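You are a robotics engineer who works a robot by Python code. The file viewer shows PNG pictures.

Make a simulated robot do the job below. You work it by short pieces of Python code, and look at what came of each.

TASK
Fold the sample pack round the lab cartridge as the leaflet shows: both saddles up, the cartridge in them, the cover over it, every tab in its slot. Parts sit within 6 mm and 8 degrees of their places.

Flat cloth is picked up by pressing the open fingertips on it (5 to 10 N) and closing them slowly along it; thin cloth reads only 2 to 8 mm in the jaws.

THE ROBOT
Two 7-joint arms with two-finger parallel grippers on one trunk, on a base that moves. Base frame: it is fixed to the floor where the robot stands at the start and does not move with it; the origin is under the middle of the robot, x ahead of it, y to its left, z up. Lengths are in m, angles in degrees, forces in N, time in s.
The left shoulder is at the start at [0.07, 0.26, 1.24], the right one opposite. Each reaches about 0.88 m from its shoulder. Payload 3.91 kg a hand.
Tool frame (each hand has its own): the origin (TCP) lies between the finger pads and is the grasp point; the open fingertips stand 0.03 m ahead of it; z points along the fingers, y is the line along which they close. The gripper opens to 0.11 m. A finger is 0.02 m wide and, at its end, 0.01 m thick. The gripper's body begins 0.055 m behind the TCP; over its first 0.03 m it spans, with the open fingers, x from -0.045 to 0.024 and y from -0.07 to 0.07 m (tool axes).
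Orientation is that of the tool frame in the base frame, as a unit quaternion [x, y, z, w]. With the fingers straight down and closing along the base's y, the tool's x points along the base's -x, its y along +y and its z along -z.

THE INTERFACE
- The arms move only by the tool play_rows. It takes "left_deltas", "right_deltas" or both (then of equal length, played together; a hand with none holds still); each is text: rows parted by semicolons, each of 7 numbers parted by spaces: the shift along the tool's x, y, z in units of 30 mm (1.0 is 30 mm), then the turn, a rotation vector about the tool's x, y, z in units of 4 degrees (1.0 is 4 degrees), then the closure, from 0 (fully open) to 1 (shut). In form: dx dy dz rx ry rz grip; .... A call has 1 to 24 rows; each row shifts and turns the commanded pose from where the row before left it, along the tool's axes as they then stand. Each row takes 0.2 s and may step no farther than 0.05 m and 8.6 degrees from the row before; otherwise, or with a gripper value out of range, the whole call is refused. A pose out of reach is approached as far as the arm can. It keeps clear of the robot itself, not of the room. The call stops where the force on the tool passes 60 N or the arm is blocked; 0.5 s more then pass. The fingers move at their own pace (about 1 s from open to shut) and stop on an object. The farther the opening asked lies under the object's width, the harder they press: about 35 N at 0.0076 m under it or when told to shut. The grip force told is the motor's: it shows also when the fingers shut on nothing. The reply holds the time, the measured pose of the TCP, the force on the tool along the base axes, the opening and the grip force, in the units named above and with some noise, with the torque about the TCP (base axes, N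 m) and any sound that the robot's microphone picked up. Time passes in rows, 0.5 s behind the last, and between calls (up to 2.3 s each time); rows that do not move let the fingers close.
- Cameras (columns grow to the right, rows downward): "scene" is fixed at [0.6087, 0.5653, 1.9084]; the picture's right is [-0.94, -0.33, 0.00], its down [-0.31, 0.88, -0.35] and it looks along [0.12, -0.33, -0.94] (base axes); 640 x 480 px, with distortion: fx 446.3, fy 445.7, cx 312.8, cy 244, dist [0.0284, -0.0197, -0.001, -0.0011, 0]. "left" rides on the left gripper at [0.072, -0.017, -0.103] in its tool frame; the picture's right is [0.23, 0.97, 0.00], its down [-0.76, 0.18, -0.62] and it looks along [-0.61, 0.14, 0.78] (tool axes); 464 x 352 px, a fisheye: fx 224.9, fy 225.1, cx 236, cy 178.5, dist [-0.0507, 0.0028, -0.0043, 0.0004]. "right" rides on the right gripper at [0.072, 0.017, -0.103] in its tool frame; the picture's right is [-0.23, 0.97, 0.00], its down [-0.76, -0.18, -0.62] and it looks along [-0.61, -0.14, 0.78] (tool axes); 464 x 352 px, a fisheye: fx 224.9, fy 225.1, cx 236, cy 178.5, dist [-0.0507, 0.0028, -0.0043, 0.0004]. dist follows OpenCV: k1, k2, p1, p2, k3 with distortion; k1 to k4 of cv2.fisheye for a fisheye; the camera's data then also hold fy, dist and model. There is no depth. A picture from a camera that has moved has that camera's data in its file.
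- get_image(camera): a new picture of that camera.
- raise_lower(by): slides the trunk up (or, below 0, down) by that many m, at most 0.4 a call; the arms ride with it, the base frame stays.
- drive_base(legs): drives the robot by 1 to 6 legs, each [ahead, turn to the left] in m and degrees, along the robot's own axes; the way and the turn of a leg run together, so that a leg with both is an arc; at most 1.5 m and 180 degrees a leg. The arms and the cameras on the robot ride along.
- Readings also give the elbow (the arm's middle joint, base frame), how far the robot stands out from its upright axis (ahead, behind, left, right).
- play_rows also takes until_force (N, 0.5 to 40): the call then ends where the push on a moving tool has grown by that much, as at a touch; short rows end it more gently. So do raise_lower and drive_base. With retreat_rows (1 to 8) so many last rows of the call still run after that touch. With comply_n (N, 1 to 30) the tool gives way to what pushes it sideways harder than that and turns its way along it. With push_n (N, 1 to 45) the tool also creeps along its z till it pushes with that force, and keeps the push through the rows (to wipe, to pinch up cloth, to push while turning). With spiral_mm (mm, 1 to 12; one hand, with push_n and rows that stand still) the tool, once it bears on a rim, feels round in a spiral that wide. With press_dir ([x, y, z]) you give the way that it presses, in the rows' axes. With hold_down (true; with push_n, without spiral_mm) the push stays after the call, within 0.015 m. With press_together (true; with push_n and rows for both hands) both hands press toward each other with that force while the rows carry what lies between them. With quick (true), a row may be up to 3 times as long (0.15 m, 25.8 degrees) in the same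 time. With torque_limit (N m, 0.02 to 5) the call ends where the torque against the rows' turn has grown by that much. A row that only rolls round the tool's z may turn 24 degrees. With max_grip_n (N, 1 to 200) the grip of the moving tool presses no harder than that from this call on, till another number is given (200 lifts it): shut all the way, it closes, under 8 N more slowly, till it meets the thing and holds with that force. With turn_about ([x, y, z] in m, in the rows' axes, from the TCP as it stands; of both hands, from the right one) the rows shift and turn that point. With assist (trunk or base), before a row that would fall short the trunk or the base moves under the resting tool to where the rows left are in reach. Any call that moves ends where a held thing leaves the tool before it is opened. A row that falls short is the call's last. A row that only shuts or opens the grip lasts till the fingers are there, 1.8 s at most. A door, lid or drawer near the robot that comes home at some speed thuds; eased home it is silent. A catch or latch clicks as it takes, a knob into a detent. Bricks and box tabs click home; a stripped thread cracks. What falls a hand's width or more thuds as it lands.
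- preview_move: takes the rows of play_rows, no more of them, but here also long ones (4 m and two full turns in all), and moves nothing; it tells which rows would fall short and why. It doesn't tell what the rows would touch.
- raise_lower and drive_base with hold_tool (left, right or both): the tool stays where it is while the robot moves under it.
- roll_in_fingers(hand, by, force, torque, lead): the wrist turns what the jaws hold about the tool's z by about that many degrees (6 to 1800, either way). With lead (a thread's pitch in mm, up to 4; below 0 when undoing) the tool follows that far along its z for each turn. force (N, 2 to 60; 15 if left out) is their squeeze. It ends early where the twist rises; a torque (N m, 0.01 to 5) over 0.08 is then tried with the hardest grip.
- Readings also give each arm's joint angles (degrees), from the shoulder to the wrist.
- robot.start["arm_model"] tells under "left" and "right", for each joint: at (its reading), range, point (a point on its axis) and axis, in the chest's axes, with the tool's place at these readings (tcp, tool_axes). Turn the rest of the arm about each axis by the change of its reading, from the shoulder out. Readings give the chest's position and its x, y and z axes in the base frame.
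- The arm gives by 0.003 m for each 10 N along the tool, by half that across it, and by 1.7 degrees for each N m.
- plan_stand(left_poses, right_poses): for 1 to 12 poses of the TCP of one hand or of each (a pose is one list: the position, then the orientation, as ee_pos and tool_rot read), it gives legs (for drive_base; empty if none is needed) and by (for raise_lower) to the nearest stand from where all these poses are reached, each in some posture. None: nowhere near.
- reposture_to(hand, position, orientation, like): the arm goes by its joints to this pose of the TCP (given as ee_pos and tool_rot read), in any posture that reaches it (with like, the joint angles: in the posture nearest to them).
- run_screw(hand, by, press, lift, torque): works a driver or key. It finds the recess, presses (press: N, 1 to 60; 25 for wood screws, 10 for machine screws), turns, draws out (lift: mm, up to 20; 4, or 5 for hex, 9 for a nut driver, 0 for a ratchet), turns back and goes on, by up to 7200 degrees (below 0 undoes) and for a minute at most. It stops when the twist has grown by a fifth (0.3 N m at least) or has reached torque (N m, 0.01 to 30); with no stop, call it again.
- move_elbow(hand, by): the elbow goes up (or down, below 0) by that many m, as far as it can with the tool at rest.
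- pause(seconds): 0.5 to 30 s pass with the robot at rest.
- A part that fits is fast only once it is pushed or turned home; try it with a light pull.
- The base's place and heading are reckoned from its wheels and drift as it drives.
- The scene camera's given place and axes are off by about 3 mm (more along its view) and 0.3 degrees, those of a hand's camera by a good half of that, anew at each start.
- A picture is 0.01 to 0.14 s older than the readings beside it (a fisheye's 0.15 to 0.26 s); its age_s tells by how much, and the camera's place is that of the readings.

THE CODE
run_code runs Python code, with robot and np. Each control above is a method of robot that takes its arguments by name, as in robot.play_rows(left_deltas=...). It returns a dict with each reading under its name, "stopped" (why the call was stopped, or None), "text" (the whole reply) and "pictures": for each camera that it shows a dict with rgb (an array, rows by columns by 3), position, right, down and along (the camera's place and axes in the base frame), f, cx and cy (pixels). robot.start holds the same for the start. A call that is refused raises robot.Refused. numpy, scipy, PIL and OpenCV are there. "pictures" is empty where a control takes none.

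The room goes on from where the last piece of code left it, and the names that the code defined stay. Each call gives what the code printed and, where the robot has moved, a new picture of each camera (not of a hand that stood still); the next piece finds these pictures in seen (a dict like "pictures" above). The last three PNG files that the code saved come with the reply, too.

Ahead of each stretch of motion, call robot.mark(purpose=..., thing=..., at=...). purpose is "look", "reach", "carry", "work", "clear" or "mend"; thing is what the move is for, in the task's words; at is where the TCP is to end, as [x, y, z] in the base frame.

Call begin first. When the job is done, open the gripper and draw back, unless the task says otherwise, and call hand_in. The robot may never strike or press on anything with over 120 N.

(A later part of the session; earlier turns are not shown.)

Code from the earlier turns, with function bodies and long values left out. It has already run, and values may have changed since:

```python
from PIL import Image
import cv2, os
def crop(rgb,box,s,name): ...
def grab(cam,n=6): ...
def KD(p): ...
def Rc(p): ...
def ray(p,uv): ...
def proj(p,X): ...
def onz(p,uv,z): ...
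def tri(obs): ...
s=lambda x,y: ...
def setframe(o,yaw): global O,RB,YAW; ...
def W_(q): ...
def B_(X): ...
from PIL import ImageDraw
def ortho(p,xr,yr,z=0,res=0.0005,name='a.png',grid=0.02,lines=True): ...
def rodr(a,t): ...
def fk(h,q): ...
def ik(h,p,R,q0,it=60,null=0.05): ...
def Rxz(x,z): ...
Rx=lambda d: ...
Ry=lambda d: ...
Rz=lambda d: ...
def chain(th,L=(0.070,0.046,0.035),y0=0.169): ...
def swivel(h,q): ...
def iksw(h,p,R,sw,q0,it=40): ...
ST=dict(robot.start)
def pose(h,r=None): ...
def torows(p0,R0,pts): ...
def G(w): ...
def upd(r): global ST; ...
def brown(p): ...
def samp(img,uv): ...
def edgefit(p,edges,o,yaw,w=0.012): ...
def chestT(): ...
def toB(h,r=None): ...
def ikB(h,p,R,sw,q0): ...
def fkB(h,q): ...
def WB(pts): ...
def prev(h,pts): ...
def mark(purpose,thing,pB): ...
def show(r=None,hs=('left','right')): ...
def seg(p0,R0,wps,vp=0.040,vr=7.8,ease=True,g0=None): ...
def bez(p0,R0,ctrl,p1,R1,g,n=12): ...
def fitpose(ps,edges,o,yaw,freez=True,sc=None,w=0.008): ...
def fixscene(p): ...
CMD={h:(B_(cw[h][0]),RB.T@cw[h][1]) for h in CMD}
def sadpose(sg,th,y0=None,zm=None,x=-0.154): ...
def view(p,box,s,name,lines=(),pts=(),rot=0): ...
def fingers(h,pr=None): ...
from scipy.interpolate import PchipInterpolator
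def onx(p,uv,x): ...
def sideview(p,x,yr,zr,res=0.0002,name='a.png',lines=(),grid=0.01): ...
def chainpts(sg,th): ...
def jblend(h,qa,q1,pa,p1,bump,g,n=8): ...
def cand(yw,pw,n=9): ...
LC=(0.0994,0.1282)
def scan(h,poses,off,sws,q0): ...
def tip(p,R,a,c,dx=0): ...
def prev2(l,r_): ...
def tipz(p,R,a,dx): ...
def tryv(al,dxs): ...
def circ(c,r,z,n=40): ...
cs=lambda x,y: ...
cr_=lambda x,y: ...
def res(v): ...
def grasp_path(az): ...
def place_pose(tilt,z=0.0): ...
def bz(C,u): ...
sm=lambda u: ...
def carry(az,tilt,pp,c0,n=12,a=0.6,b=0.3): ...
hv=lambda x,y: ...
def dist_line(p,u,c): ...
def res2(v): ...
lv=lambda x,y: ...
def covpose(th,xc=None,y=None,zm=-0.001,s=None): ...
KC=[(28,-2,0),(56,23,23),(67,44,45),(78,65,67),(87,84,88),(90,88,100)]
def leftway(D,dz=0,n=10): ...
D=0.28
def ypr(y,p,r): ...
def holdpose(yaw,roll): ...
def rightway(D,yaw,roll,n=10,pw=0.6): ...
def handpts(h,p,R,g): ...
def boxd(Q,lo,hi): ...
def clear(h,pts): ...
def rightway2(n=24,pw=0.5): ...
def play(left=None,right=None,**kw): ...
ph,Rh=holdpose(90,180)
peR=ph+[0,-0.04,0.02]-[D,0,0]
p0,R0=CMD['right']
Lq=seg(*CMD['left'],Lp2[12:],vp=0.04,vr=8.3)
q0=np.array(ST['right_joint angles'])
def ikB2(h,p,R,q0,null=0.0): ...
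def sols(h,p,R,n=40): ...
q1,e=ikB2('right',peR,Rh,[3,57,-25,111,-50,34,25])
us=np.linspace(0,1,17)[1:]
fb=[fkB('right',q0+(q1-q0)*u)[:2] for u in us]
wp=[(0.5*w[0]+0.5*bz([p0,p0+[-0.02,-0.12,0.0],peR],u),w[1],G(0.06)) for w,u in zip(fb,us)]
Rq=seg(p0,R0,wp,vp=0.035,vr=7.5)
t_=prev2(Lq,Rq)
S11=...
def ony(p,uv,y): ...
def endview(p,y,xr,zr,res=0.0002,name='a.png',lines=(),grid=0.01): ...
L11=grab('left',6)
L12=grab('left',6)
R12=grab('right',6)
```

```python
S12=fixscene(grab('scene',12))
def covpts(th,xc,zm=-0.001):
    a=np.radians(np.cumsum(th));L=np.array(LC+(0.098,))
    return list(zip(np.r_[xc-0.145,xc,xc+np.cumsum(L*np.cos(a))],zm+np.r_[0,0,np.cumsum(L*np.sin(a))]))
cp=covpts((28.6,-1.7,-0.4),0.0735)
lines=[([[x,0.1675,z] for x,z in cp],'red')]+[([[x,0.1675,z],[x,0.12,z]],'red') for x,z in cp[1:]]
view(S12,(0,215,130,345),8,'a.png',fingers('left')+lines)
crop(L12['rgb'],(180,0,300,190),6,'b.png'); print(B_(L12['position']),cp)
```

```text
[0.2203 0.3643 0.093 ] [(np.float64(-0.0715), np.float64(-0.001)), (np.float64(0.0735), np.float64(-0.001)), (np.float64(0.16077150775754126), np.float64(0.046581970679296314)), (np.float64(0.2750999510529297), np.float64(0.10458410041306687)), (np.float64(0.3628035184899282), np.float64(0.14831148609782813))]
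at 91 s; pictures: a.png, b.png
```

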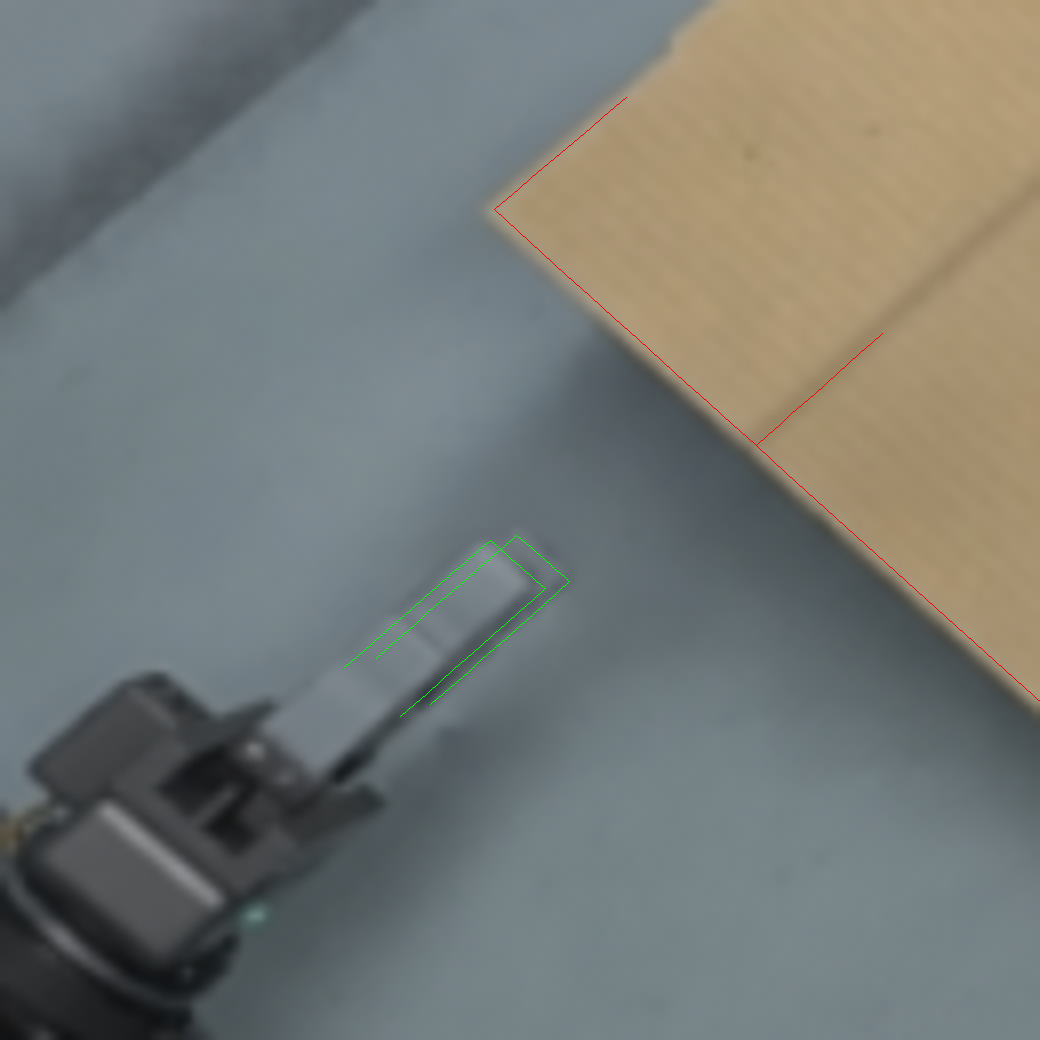

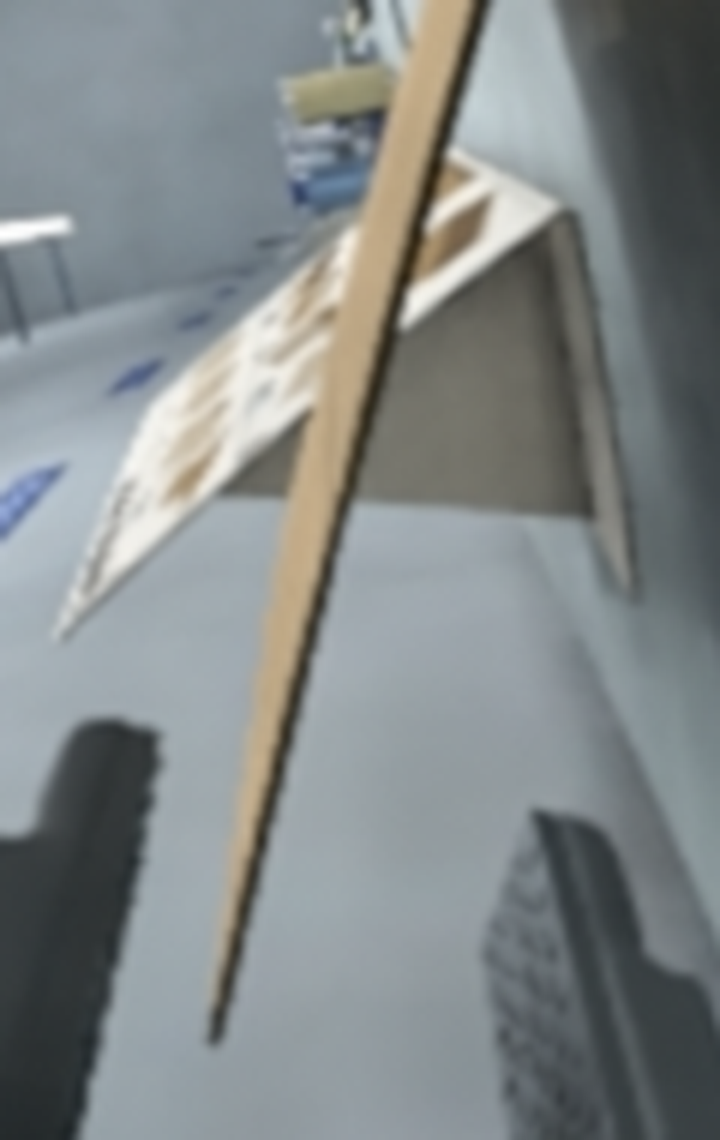

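```python
XC=0.0728; ZC=0.0003
TH0=np.array([28.6,-1.7,-0.5]); YP=0.1775
def cpose(th): return covpose(th,xc=XC,y=YP,zm=ZC)
pc,Rc0=cpose(TH0); print(pc)
pl,Rl=CMD['left']; pr,Rr=CMD['right']
ph=np.array([0.015,-0.154,0.070])-0.03*Rh[:,2]-0.01*Rh[:,0]; print(ph)
Lp=[(np.array([pl[0]+(pc[0]-pl[0])*min(1,2.2*u),pl[1]+(pc[1]-pl[1])*u,pl[2]+(pc[2]-pl[2])*min(1,2.2*u)]),Rc0,G(w_)) for u,w_ in((.12,.04),(.35,.036),(.6,.03),(.82,.028),(.95,.026),(1,.024))]
Rp=[(bz([pr,ph+[0,0,0.014],ph+[0,0,0.003]],u),Rh,G(0.06)) for u in(.12,.35,.6,.82,.95,1)]
mark('reach','cover',pc)
r=play(left=Lp,right=Rp); show()
p,R=CMD['right']
mark('work','right saddle',ph)
r=play(right=[(p,R,G(0.06))]*5,push_n=9,press_dir=(R.T@[0,0,-1.]).tolist(),hold_down=True); show()
L13=grab('left',6); S13=fixscene(grab('scene',10)); R13=grab('right',4)
cp=covpts(TH0,XC,ZC)
endview(L13,0.1685,(0.22,0.38),(0.07,0.17),res=0.00015,lines=[(cp,'lime')])
view(S13,(30,215,130,315),10,'b.png',fingers('left')+lines)
```

```text
[0.2878 0.1775 0.1126]
[ 0.015  -0.1813  0.086 ]
left cmd-meas mm [-0.3 -0.3  0.2] deg [ 0.05 -0.46  0.28]
right cmd-meas mm [-1.6  0.2 -0.4] deg [-0.02  0.08 -0.1 ]
left p [288.1 177.8 112.4] x [-0.899  0.004 -0.437] z [-0.005 -1.     0.001] w 0.0236 gf 0.0 F [ 0.3 -0.6 -0.3] T [-0.01 -0.04 -0.01] q [59.2, 24.5, -76.9, 37.2, -48.0, 73.3, 82.1]
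right p [  16.6 -181.4   89.4] x [ 0.002 -0.208 -0.978] z [-0.001  0.978 -0.208] w 0.0601 gf 0.0 F [ 0.2 -0.3 -0.2] T [-0.02  0.    0.02] q [14.8, 60.4, -50.6, 111.7, -31.8, 31.1, 29.1]
t 93.4 stopped None chest z 1.2375 ["left joints allow a turn about the tool's z of: [350.0, -110.0]", "right joints allow a turn about the tool's z of: [150.0, -200.0]"]
right cmd-meas mm [-2.4  0.   3.3] deg [-0.67  0.13 -0.06]
left p [287.8 178.  112.4] x [-0.899  0.003 -0.439] z [-0.004 -1.     0.001] w 0.0236 gf 0.1 F [-0.6  0.2  0.3] T [0.   0.02 0.03] q [59.2, 24.5, -76.9, 37.2, -48.0, 73.4, 82.1]
right p [  17.4 -181.3   85.7] x [ 0.002 -0.196 -0.981] z [-0.     0.981 -0.196] w 0.0601 gf 0.2 F [0.2 0.6 7.8] T [ 0.23  0.14 -0.03] q [14.7, 59.9, -50.8, 110.9, -31.7, 31.9, 28.4]
t 94.7 stopped None chest z 1.2375 ["right joints allow a turn about the tool's z of: [150.0, -200.0]"]
at 95 s; pictures: scene, right, left, a.png, b.png
```

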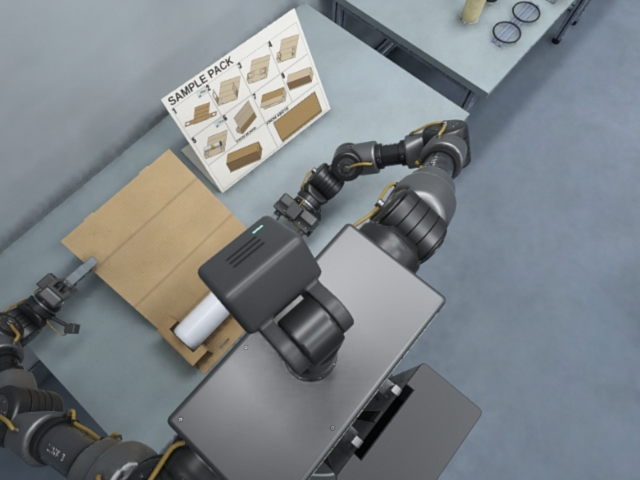

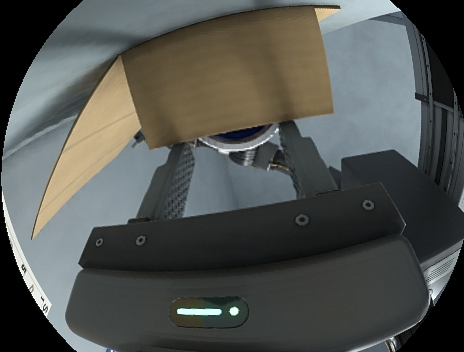

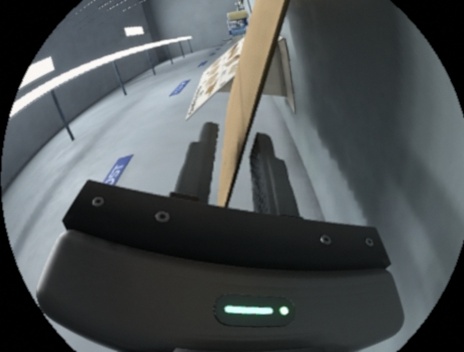

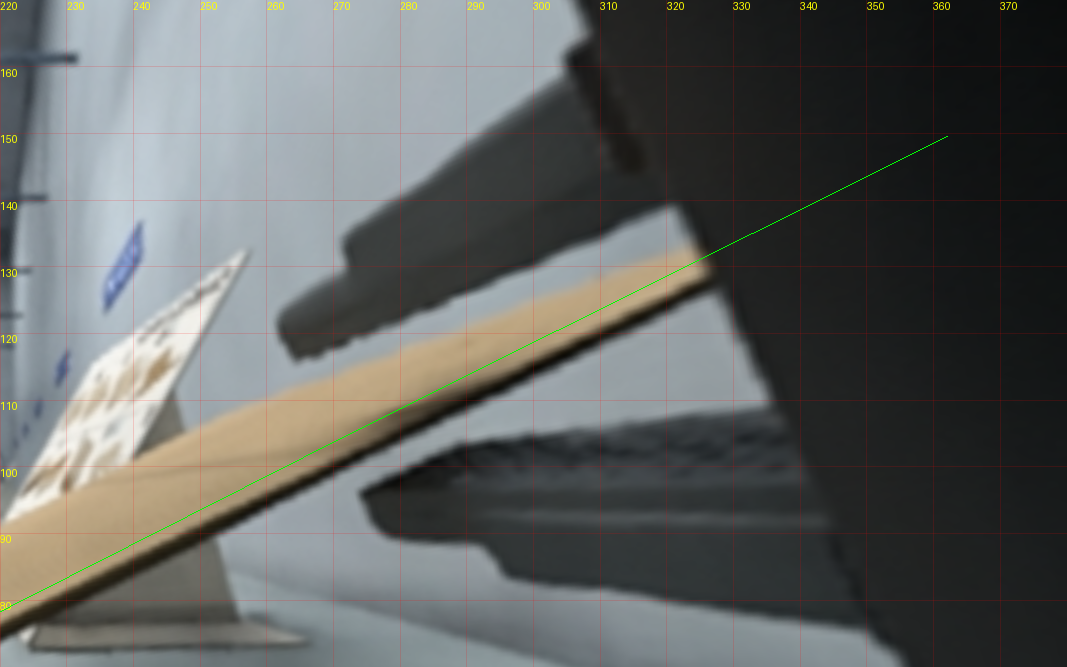

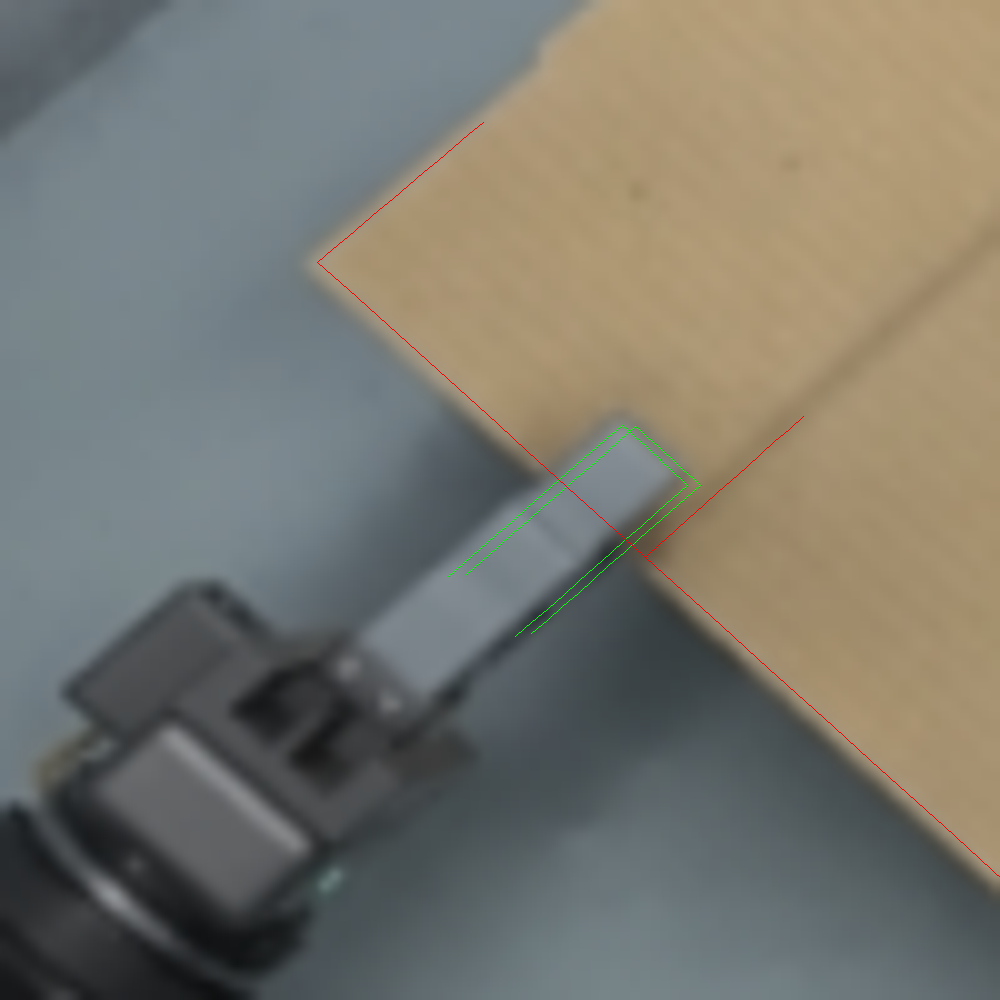

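```python
L14=grab('left',14)
def enh(p,lo=None,hi=None):
    q=dict(p); f=p['f32']; q['rgb']=np.clip((f-lo)*255/(hi-lo),0,255).astype(np.uint8); return q
endview(enh(L14,70,200),0.1685,(0.24,0.31),(0.085,0.135),res=0.00006,grid=0.005,lines=[(cp,'lime')])
pl,Rl=toB('left')
view(enh(L14,20,190),(190,80,290,200),9,'b.png',fingers('left'))
```

```text
at 95 s; pictures: a.png, b.png
```

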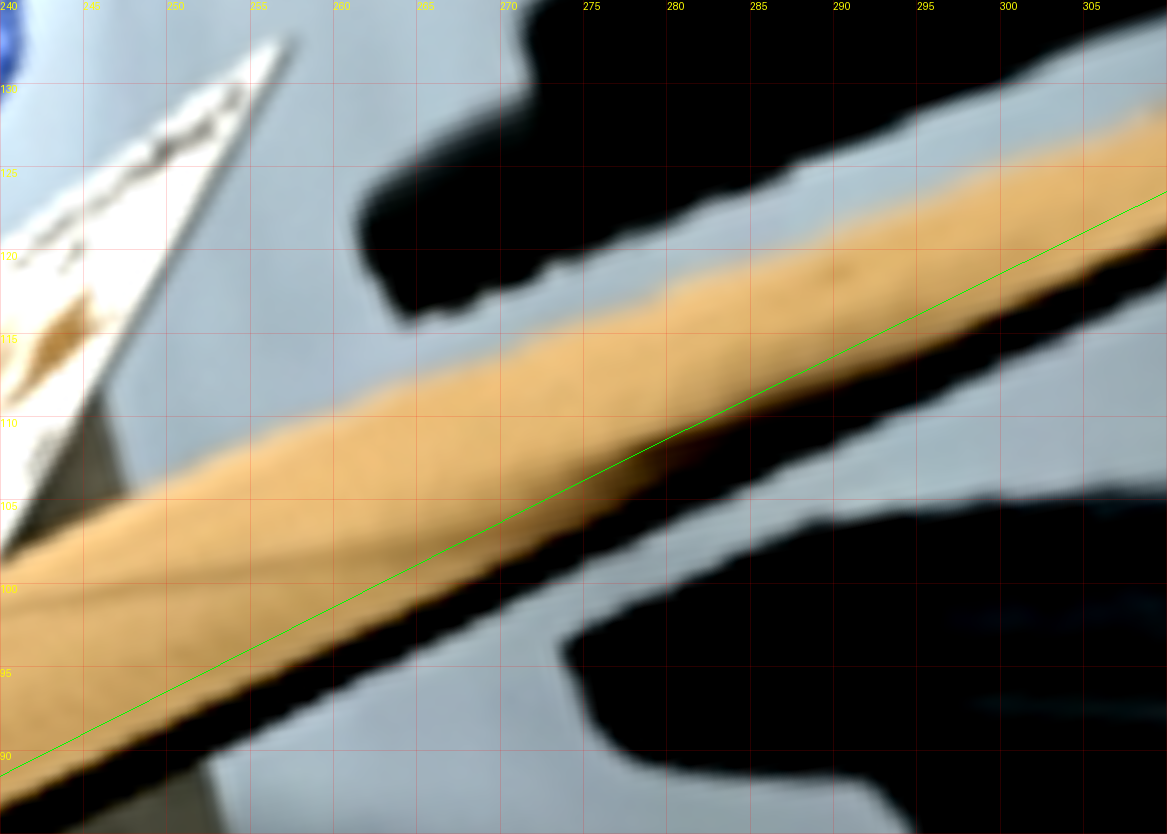

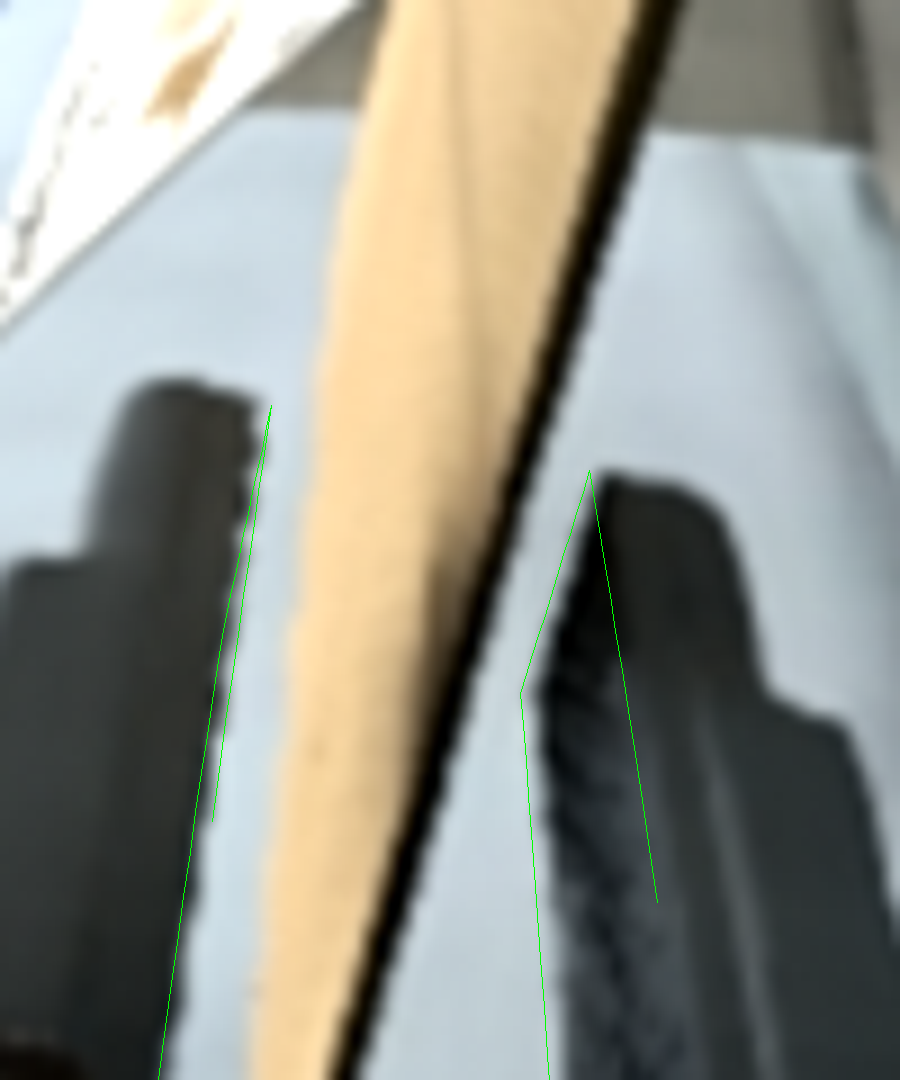

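```python
XC=0.0732; ZC=-0.001; SC=0.0155
KV=np.array([(27.9,-1.5,-0.2),(40,11,11),(54,24,24),(66,44,45),(77,64,66),(85,78,83),(88.5,84,91.5),(90,86,94)],float)
thc=PchipInterpolator(KV.sum(1),KV)
pc,Rc0=cpose(KV[0]); print(pc,CMD['left'][0])
mark('reach','cover',pc)
r=play(left=[(pc,Rc0,G(0.012)),(pc,Rc0,1),(pc,Rc0,1)]); show(hs=['left'])
B1=[29,34]+list(np.linspace(41,143,15))+[148,150]
pts=[cpose(thc(a))+(1,) for a in B1]
t_=prev('left',pts); print(t_)
if 0.0005<ST['left_width']<0.005 and t_.startswith('every'):
    mark('work','cover',pts[-1][0])
    r=play(left=pts); show()
    L15=grab('left',5); R15=grab('right',4)
    cp=covpts(thc(150),XC,ZC)
    endview(L15,0.1685,(-0.1,0.2),(0.05,0.3),res=0.0003,grid=0.02,lines=[(cp,'lime')])
    endview(R15,-0.165,(-0.1,0.2),(-0.02,0.23),res=0.0003,grid=0.02,name='b.png',lines=[(cp,'lime')])
```

```text
[0.2898 0.1775 0.1094] [0.2878 0.1775 0.1126]
left cmd-meas mm [ 0.  -1.6 -0.6] deg [-0.1  -0.13  0.08]
left p [289.8 179.1 110. ] x [-0.898  0.002 -0.439] z [-0.001 -1.    -0.002] w 0.0019 gf 34.9 F [-1.7  0.6  0.4] T [ 0.1   0.02 -0.08] q [59.5, 23.8, -78.4, 35.6, -46.8, 74.8, 82.6]
t 95.6 stopped None chest z 1.2386 ["left joints allow a turn about the tool's z of: [350.0, -100.0]"]
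every row is in reach
left cmd-meas mm [-1.8 -0.8 -1.1] deg [-0.33 -0.37 -0.61]
left p [ 66.2 178.3 220.5] x [ 0.863  0.012 -0.506] z [ 0.011 -1.    -0.006] w 0.0019 gf 34.9 F [ 1.3 -3.1 -1.6] T [0.25 0.26 0.58] q [31.2, 60.9, -56.4, 118.6, -19.4, 34.8, -9.8]
right p [  17.6 -181.4   85.7] x [ 0.002 -0.196 -0.981] z [-0.     0.981 -0.196] w 0.0601 gf 0.1 F [-0.   0.3  8.9] T [0.22 0.09 0.02] q [14.7, 59.9, -50.7, 110.8, -31.8, 32.0, 28.4]
t 99.8 stopped None chest z 1.2369 ["left joints allow a turn about the tool's z of: [160.0, -180.0]"]
at 100 s; pictures: scene, left, a.png, b.png
```

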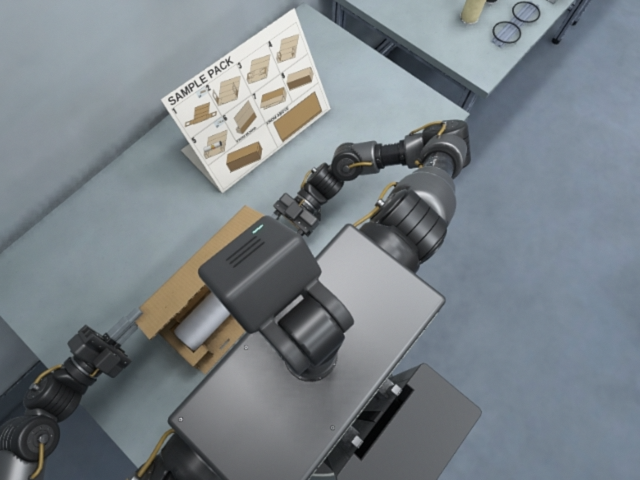

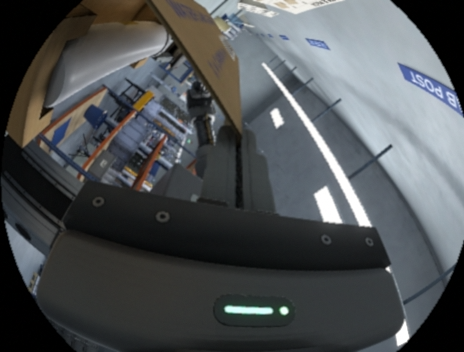

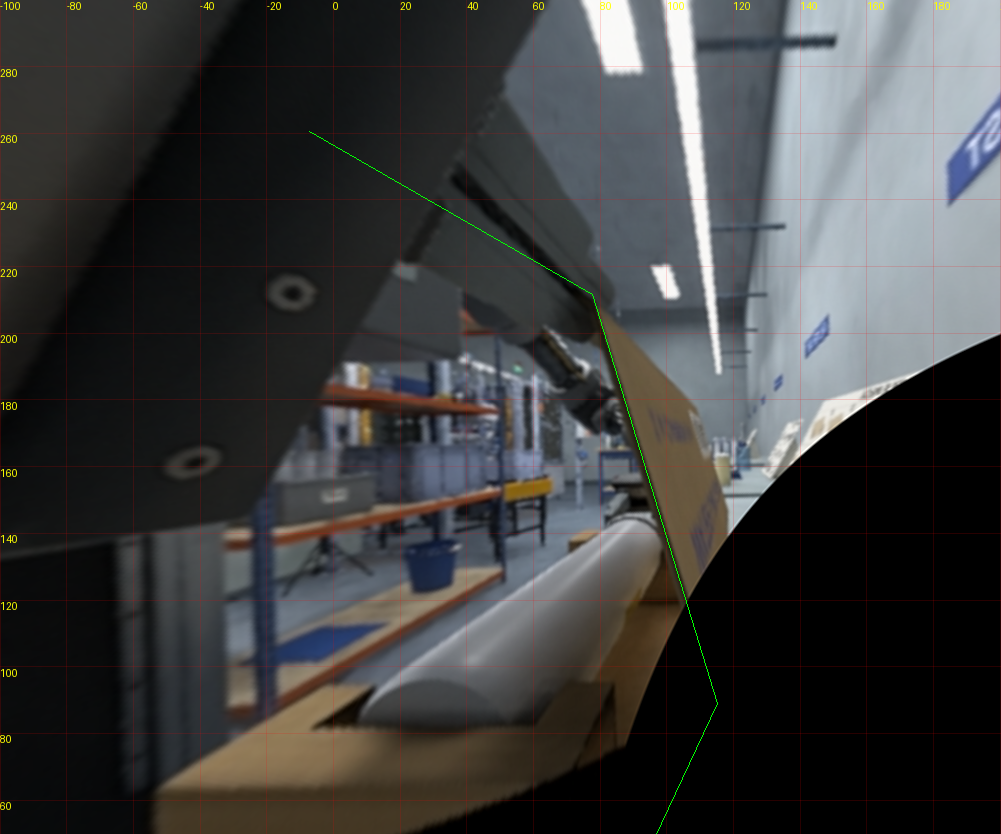

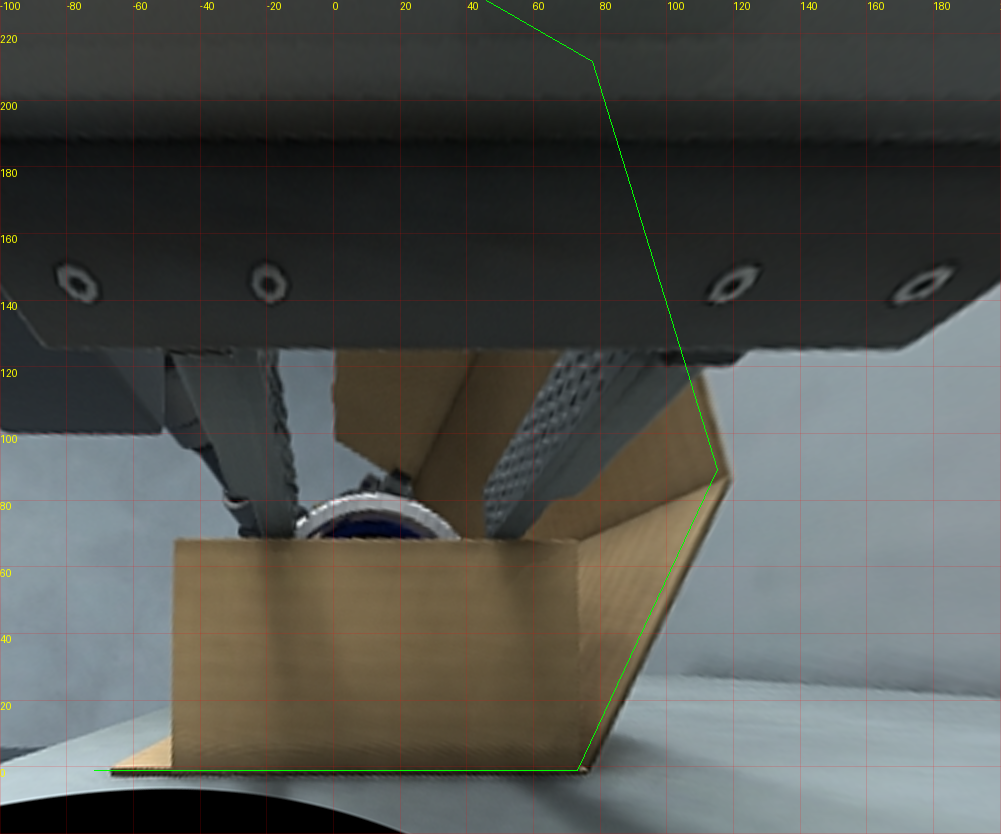

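```python
EPS=0.5; pc0,Rc00=cpose(KV[0]); pc0=pc0.copy()
def cpose2(th):
    p,R=cpose(th); E=Rz(EPS)
    return pc0+E@(p-pc0), E@Ry(-(sum(th)-KV[0].sum()))@E.T@Rc00
B2=[154]+list(np.linspace(160.5,259,15))+[264,268,270]
pts=[cpose2(thc(a))+(1,) for a in B2]
t_=prev('left',pts); print(t_,pts[-1])
if t_.startswith('every'):
    mark('work','cover',pts[-1][0])
    r=play(left=pts); show()
    L16=grab('left',5); R16=grab('right',5)
    cp=covpts(thc(270),XC,ZC)
    endview(L16,0.1675,(-0.1,0.1),(-0.02,0.14),res=0.00018,lines=[(cp,'lime')])
    endview(R16,-0.165,(-0.1,0.1),(-0.02,0.13),res=0.00018,name='b.png',lines=[(cp,'lime')])
```

```text
every row is in reach (array([-0.0547,  0.1745,  0.0918]), array([[-0.0001, -0.9999,  0.0126],
       [ 0.0078, -0.0126, -0.9999],
       [ 1.    ,  0.    ,  0.0078]]), 1)
left cmd-meas mm [-1.  -2.5 -0.2] deg [ 0.29 -0.2   0.1 ]
left p [-53.7 177.   92. ] x [0.003 0.013 1.   ] z [ 0.011 -1.     0.013] w 0.0019 gf 34.7 F [-1.2  1.3  1.4] T [-0.03  0.1  -0.08] q [16.9, 60.9, -72.1, 114.5, -10.7, 37.8, -153.6]
right p [  16.  -181.    86.1] x [ 0.002 -0.196 -0.981] z [ 0.003  0.981 -0.196] w 0.0601 gf 0.1 F [0.4 0.6 7.4] T [ 0.2   0.06 -0.02] q [14.6, 59.9, -50.8, 110.7, -31.8, 32.0, 28.2]
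t 104.1 stopped None chest z 1.2386 ["left joints allow a turn about the tool's z of: [20.0, -330.0]"]
at 104 s; pictures: scene, left, a.png, b.png
```

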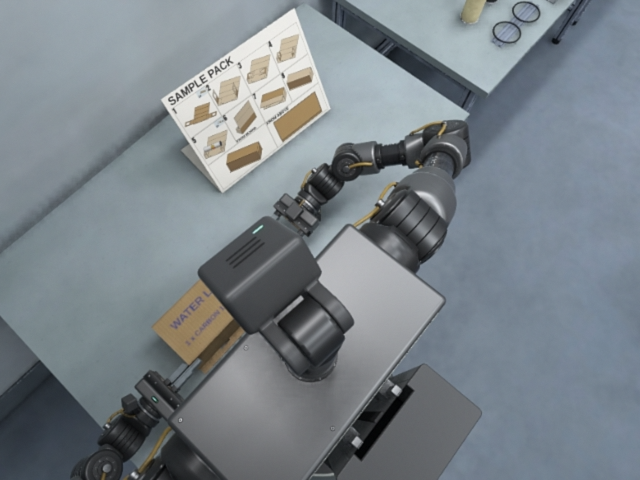

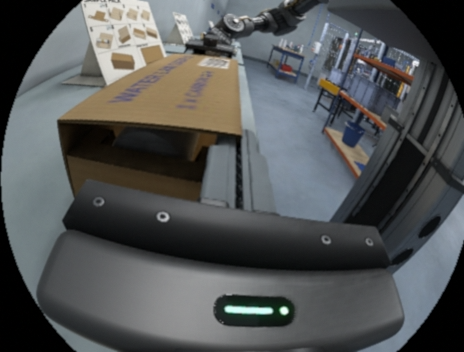

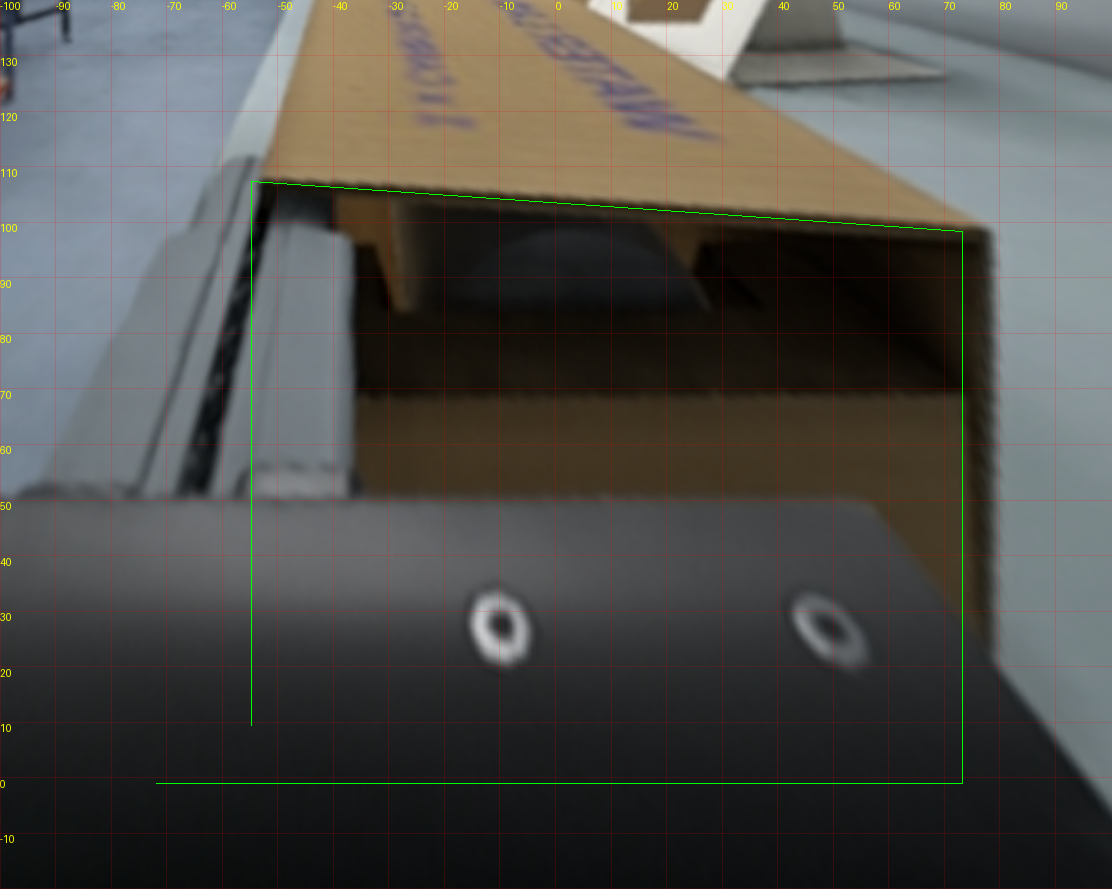

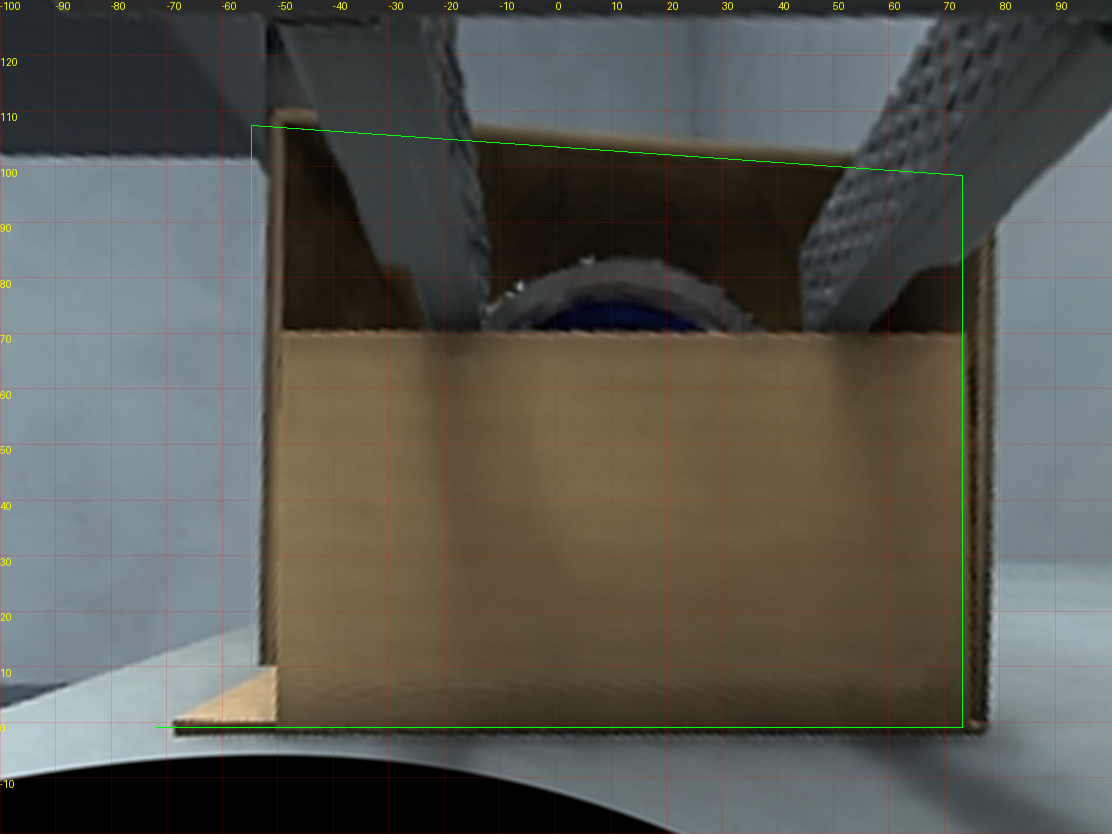

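```python
p,R=CMD['left']
o=np.array([-0.0006,0,0])
mark('work','cover',p+o+[0,0,-0.010])
pts=[(p+o+[0,0,-0.0015*k],R,1) for k in range(1,10)]
r=play(left=pts,until_force=12); show()
L17=grab('left',5); R17=grab('right',5)
cp=covpts((90,90,90),XC,ZC)
endview(L17,0.1675,(-0.1,0.1),(-0.02,0.14),res=0.00018,lines=[(cp,'lime')])
endview(R17,-0.165,(-0.1,0.1),(-0.02,0.13),res=0.00018,name='b.png')
```

```text
left cmd-meas mm [ 0.7 -1.7 -5.7] deg [0.31 0.27 0.21]
left p [-56.  176.2  84. ] x [-0.005  0.013  1.   ] z [ 0.009 -1.     0.013] w 0.0019 gf 34.9 F [-1.6  3.3 10.7] T [ 0.12 -0.1  -0.07] q [16.7, 60.1, -72.6, 112.8, -10.8, 38.7, -155.0]
right p [  16.3 -181.    86.1] x [ 0.002 -0.196 -0.981] z [-0.     0.981 -0.196] w 0.0601 gf 0.1 F [ 0.5  0.2 10.2] T [ 0.28  0.11 -0.01] q [14.7, 59.7, -50.8, 110.4, -31.9, 32.1, 28.2]
t 106.1 stopped None chest z 1.2395 ["left joints allow a turn about the tool's z of: [20.0, -330.0]", 'heard: click, click']
at 106 s; pictures: scene, left, a.png, b.png
```

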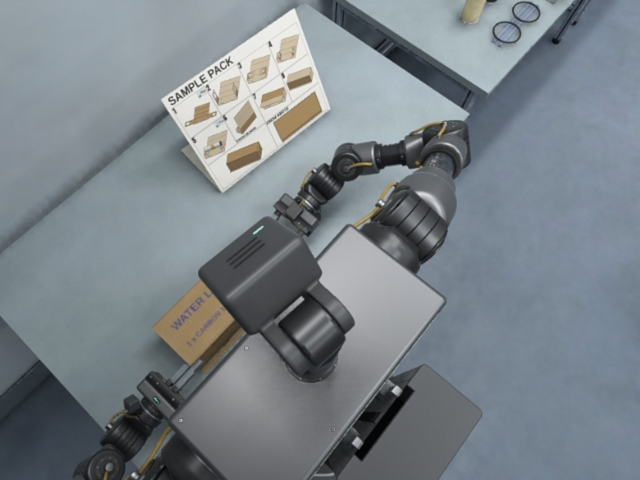

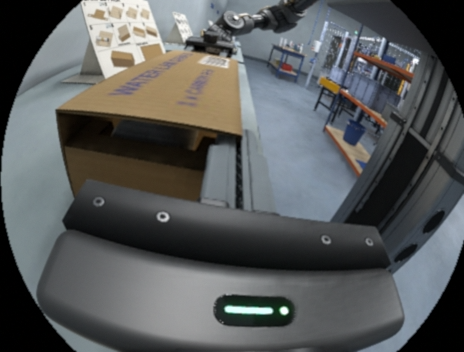

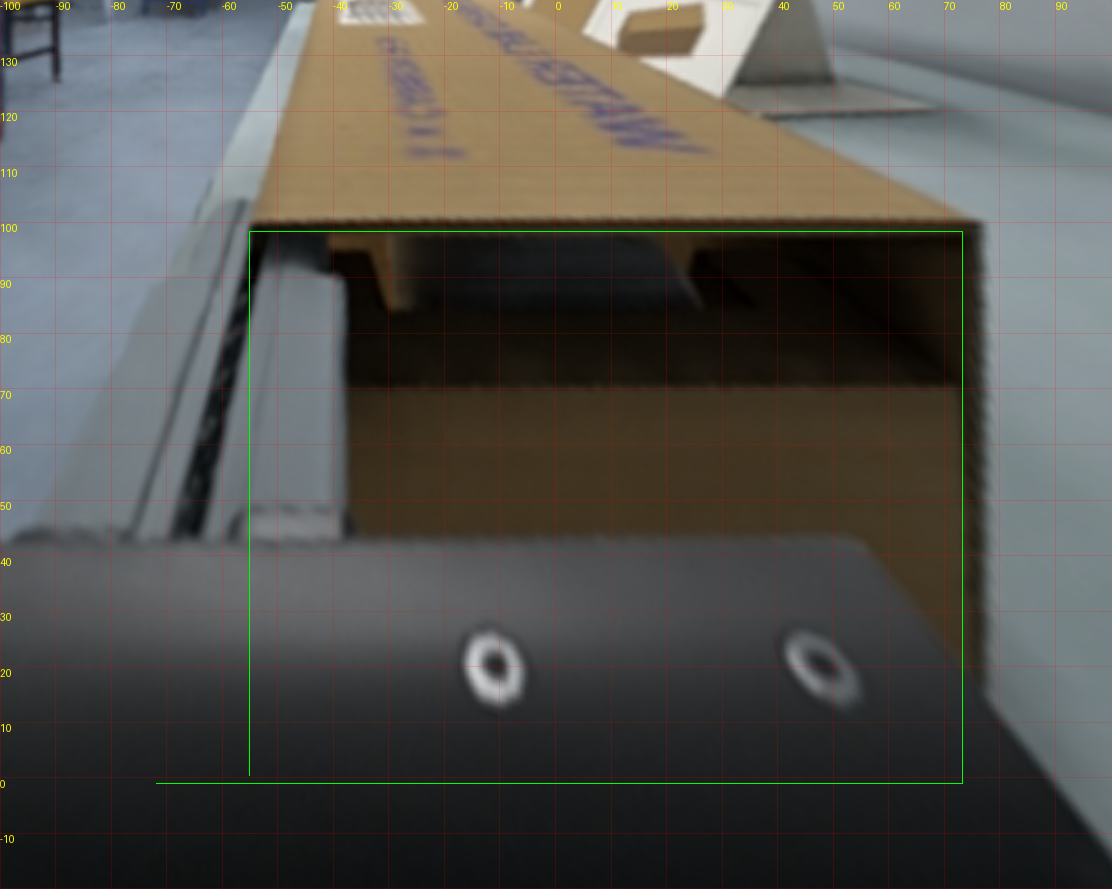

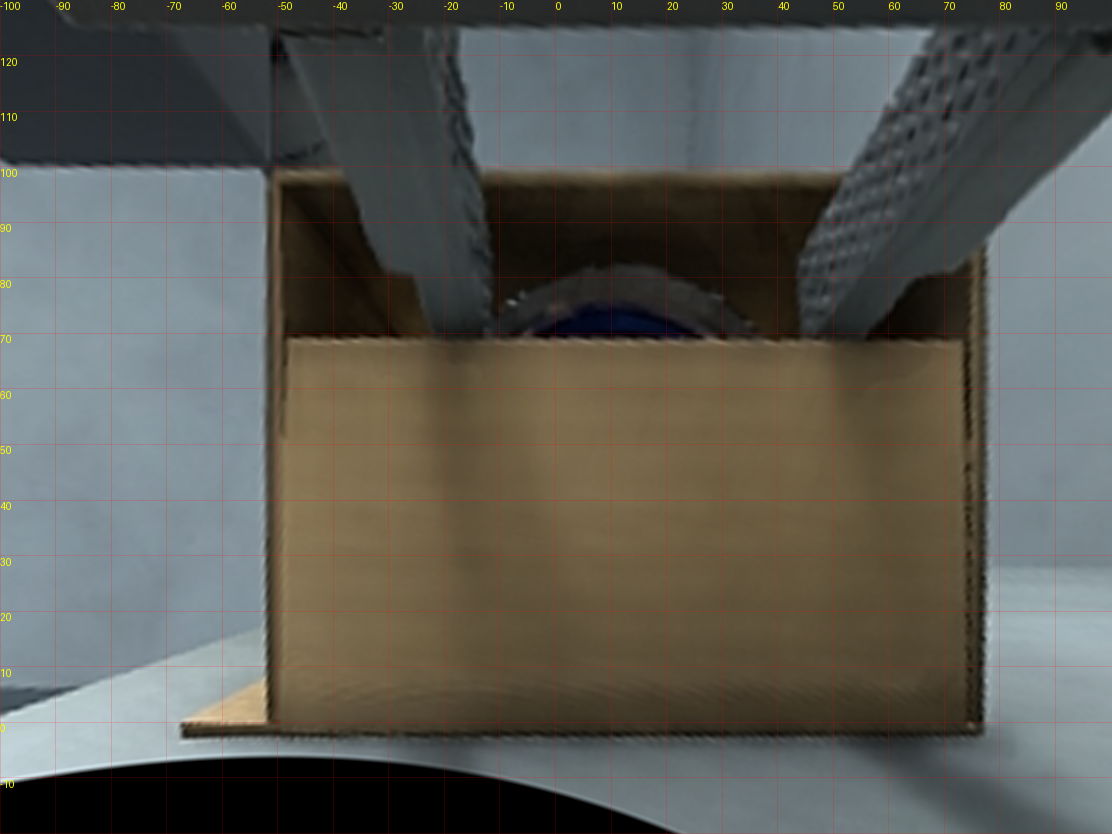

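```python
p,R=CMD['left']; p=p+[0,0.001,0.005]
Lp=[(p,R,1),(p,R,G(0.014)),(p,R,G(0.014))]+[(p+[0,y,z],R,G(w_)) for y,z,w_ in((0.008,0,.014),(0.022,0,.014),(0.042,0.002,.014),(0.065,0.012,.04),(0.085,0.028,.075),(0.095,0.04,.11),(0.097,0.043,.11))]
CMD['right']=toB('right'); q,Q=CMD['right']
Rp=[(q,Q,G(0.06))]*3+[(q+[0,y,z],Q,G(w_)) for y,z,w_ in((-0.003,0.003,.06),(-0.015,0.004,.06),(-0.035,0.007,.06),(-0.058,0.016,.075),(-0.078,0.03,.095),(-0.088,0.04,.11),(-0.09,0.043,.11))]
t_=prev2([(a+toB('left')[0]-p,b,c) for a,b,c in Lp],Rp); print(t_)
if t_.startswith('every'):
    mark('clear','sample pack',Lp[-1][0])
    r=play(left=Lp,right=Rp); show()
    L18=grab('left',5); R18=grab('right',5)
    endview(L18,0.1675,(-0.1,0.1),(-0.02,0.14),res=0.00018,lines=[(cp,'lime')])
    endview(R18,-0.165,(-0.1,0.1),(-0.02,0.13),res=0.00018,name='b.png')
```

```text
every row is in reach
left cmd-meas mm [-3.  -1.7 -1.2] deg [-0.04 -0.27  0.21]
right cmd-meas mm [-0.1  0.4  3.7] deg [ 0.56 -0.16  0.2 ]
left p [-52.2 274.2 127.5] x [0.005 0.007 1.   ] z [ 0.009 -1.     0.007] w 0.1096 gf 0.1 F [-0.3  0.2  0.3] T [ 0.02 -0.01  0.  ] q [15.5, 74.4, -69.0, 113.8, -8.7, 51.7, -150.7]
right p [  16.4 -271.4  125.4] x [-0.001 -0.206 -0.979] z [ 0.002  0.979 -0.206] w 0.11 gf 0.0 F [ 0.7 -0.2 -0.1] T [-0.02 -0.01  0.  ] q [12.3, 72.5, -46.4, 110.1, -30.4, 44.8, 29.9]
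t 108.8 stopped None chest z 1.2396 ["left joints allow a turn about the tool's z of: [20.0, -330.0]", "right joints allow a turn about the tool's z of: [150.0, -200.0]"]
at 109 s; pictures: scene, right, left, a.png, b.png
```

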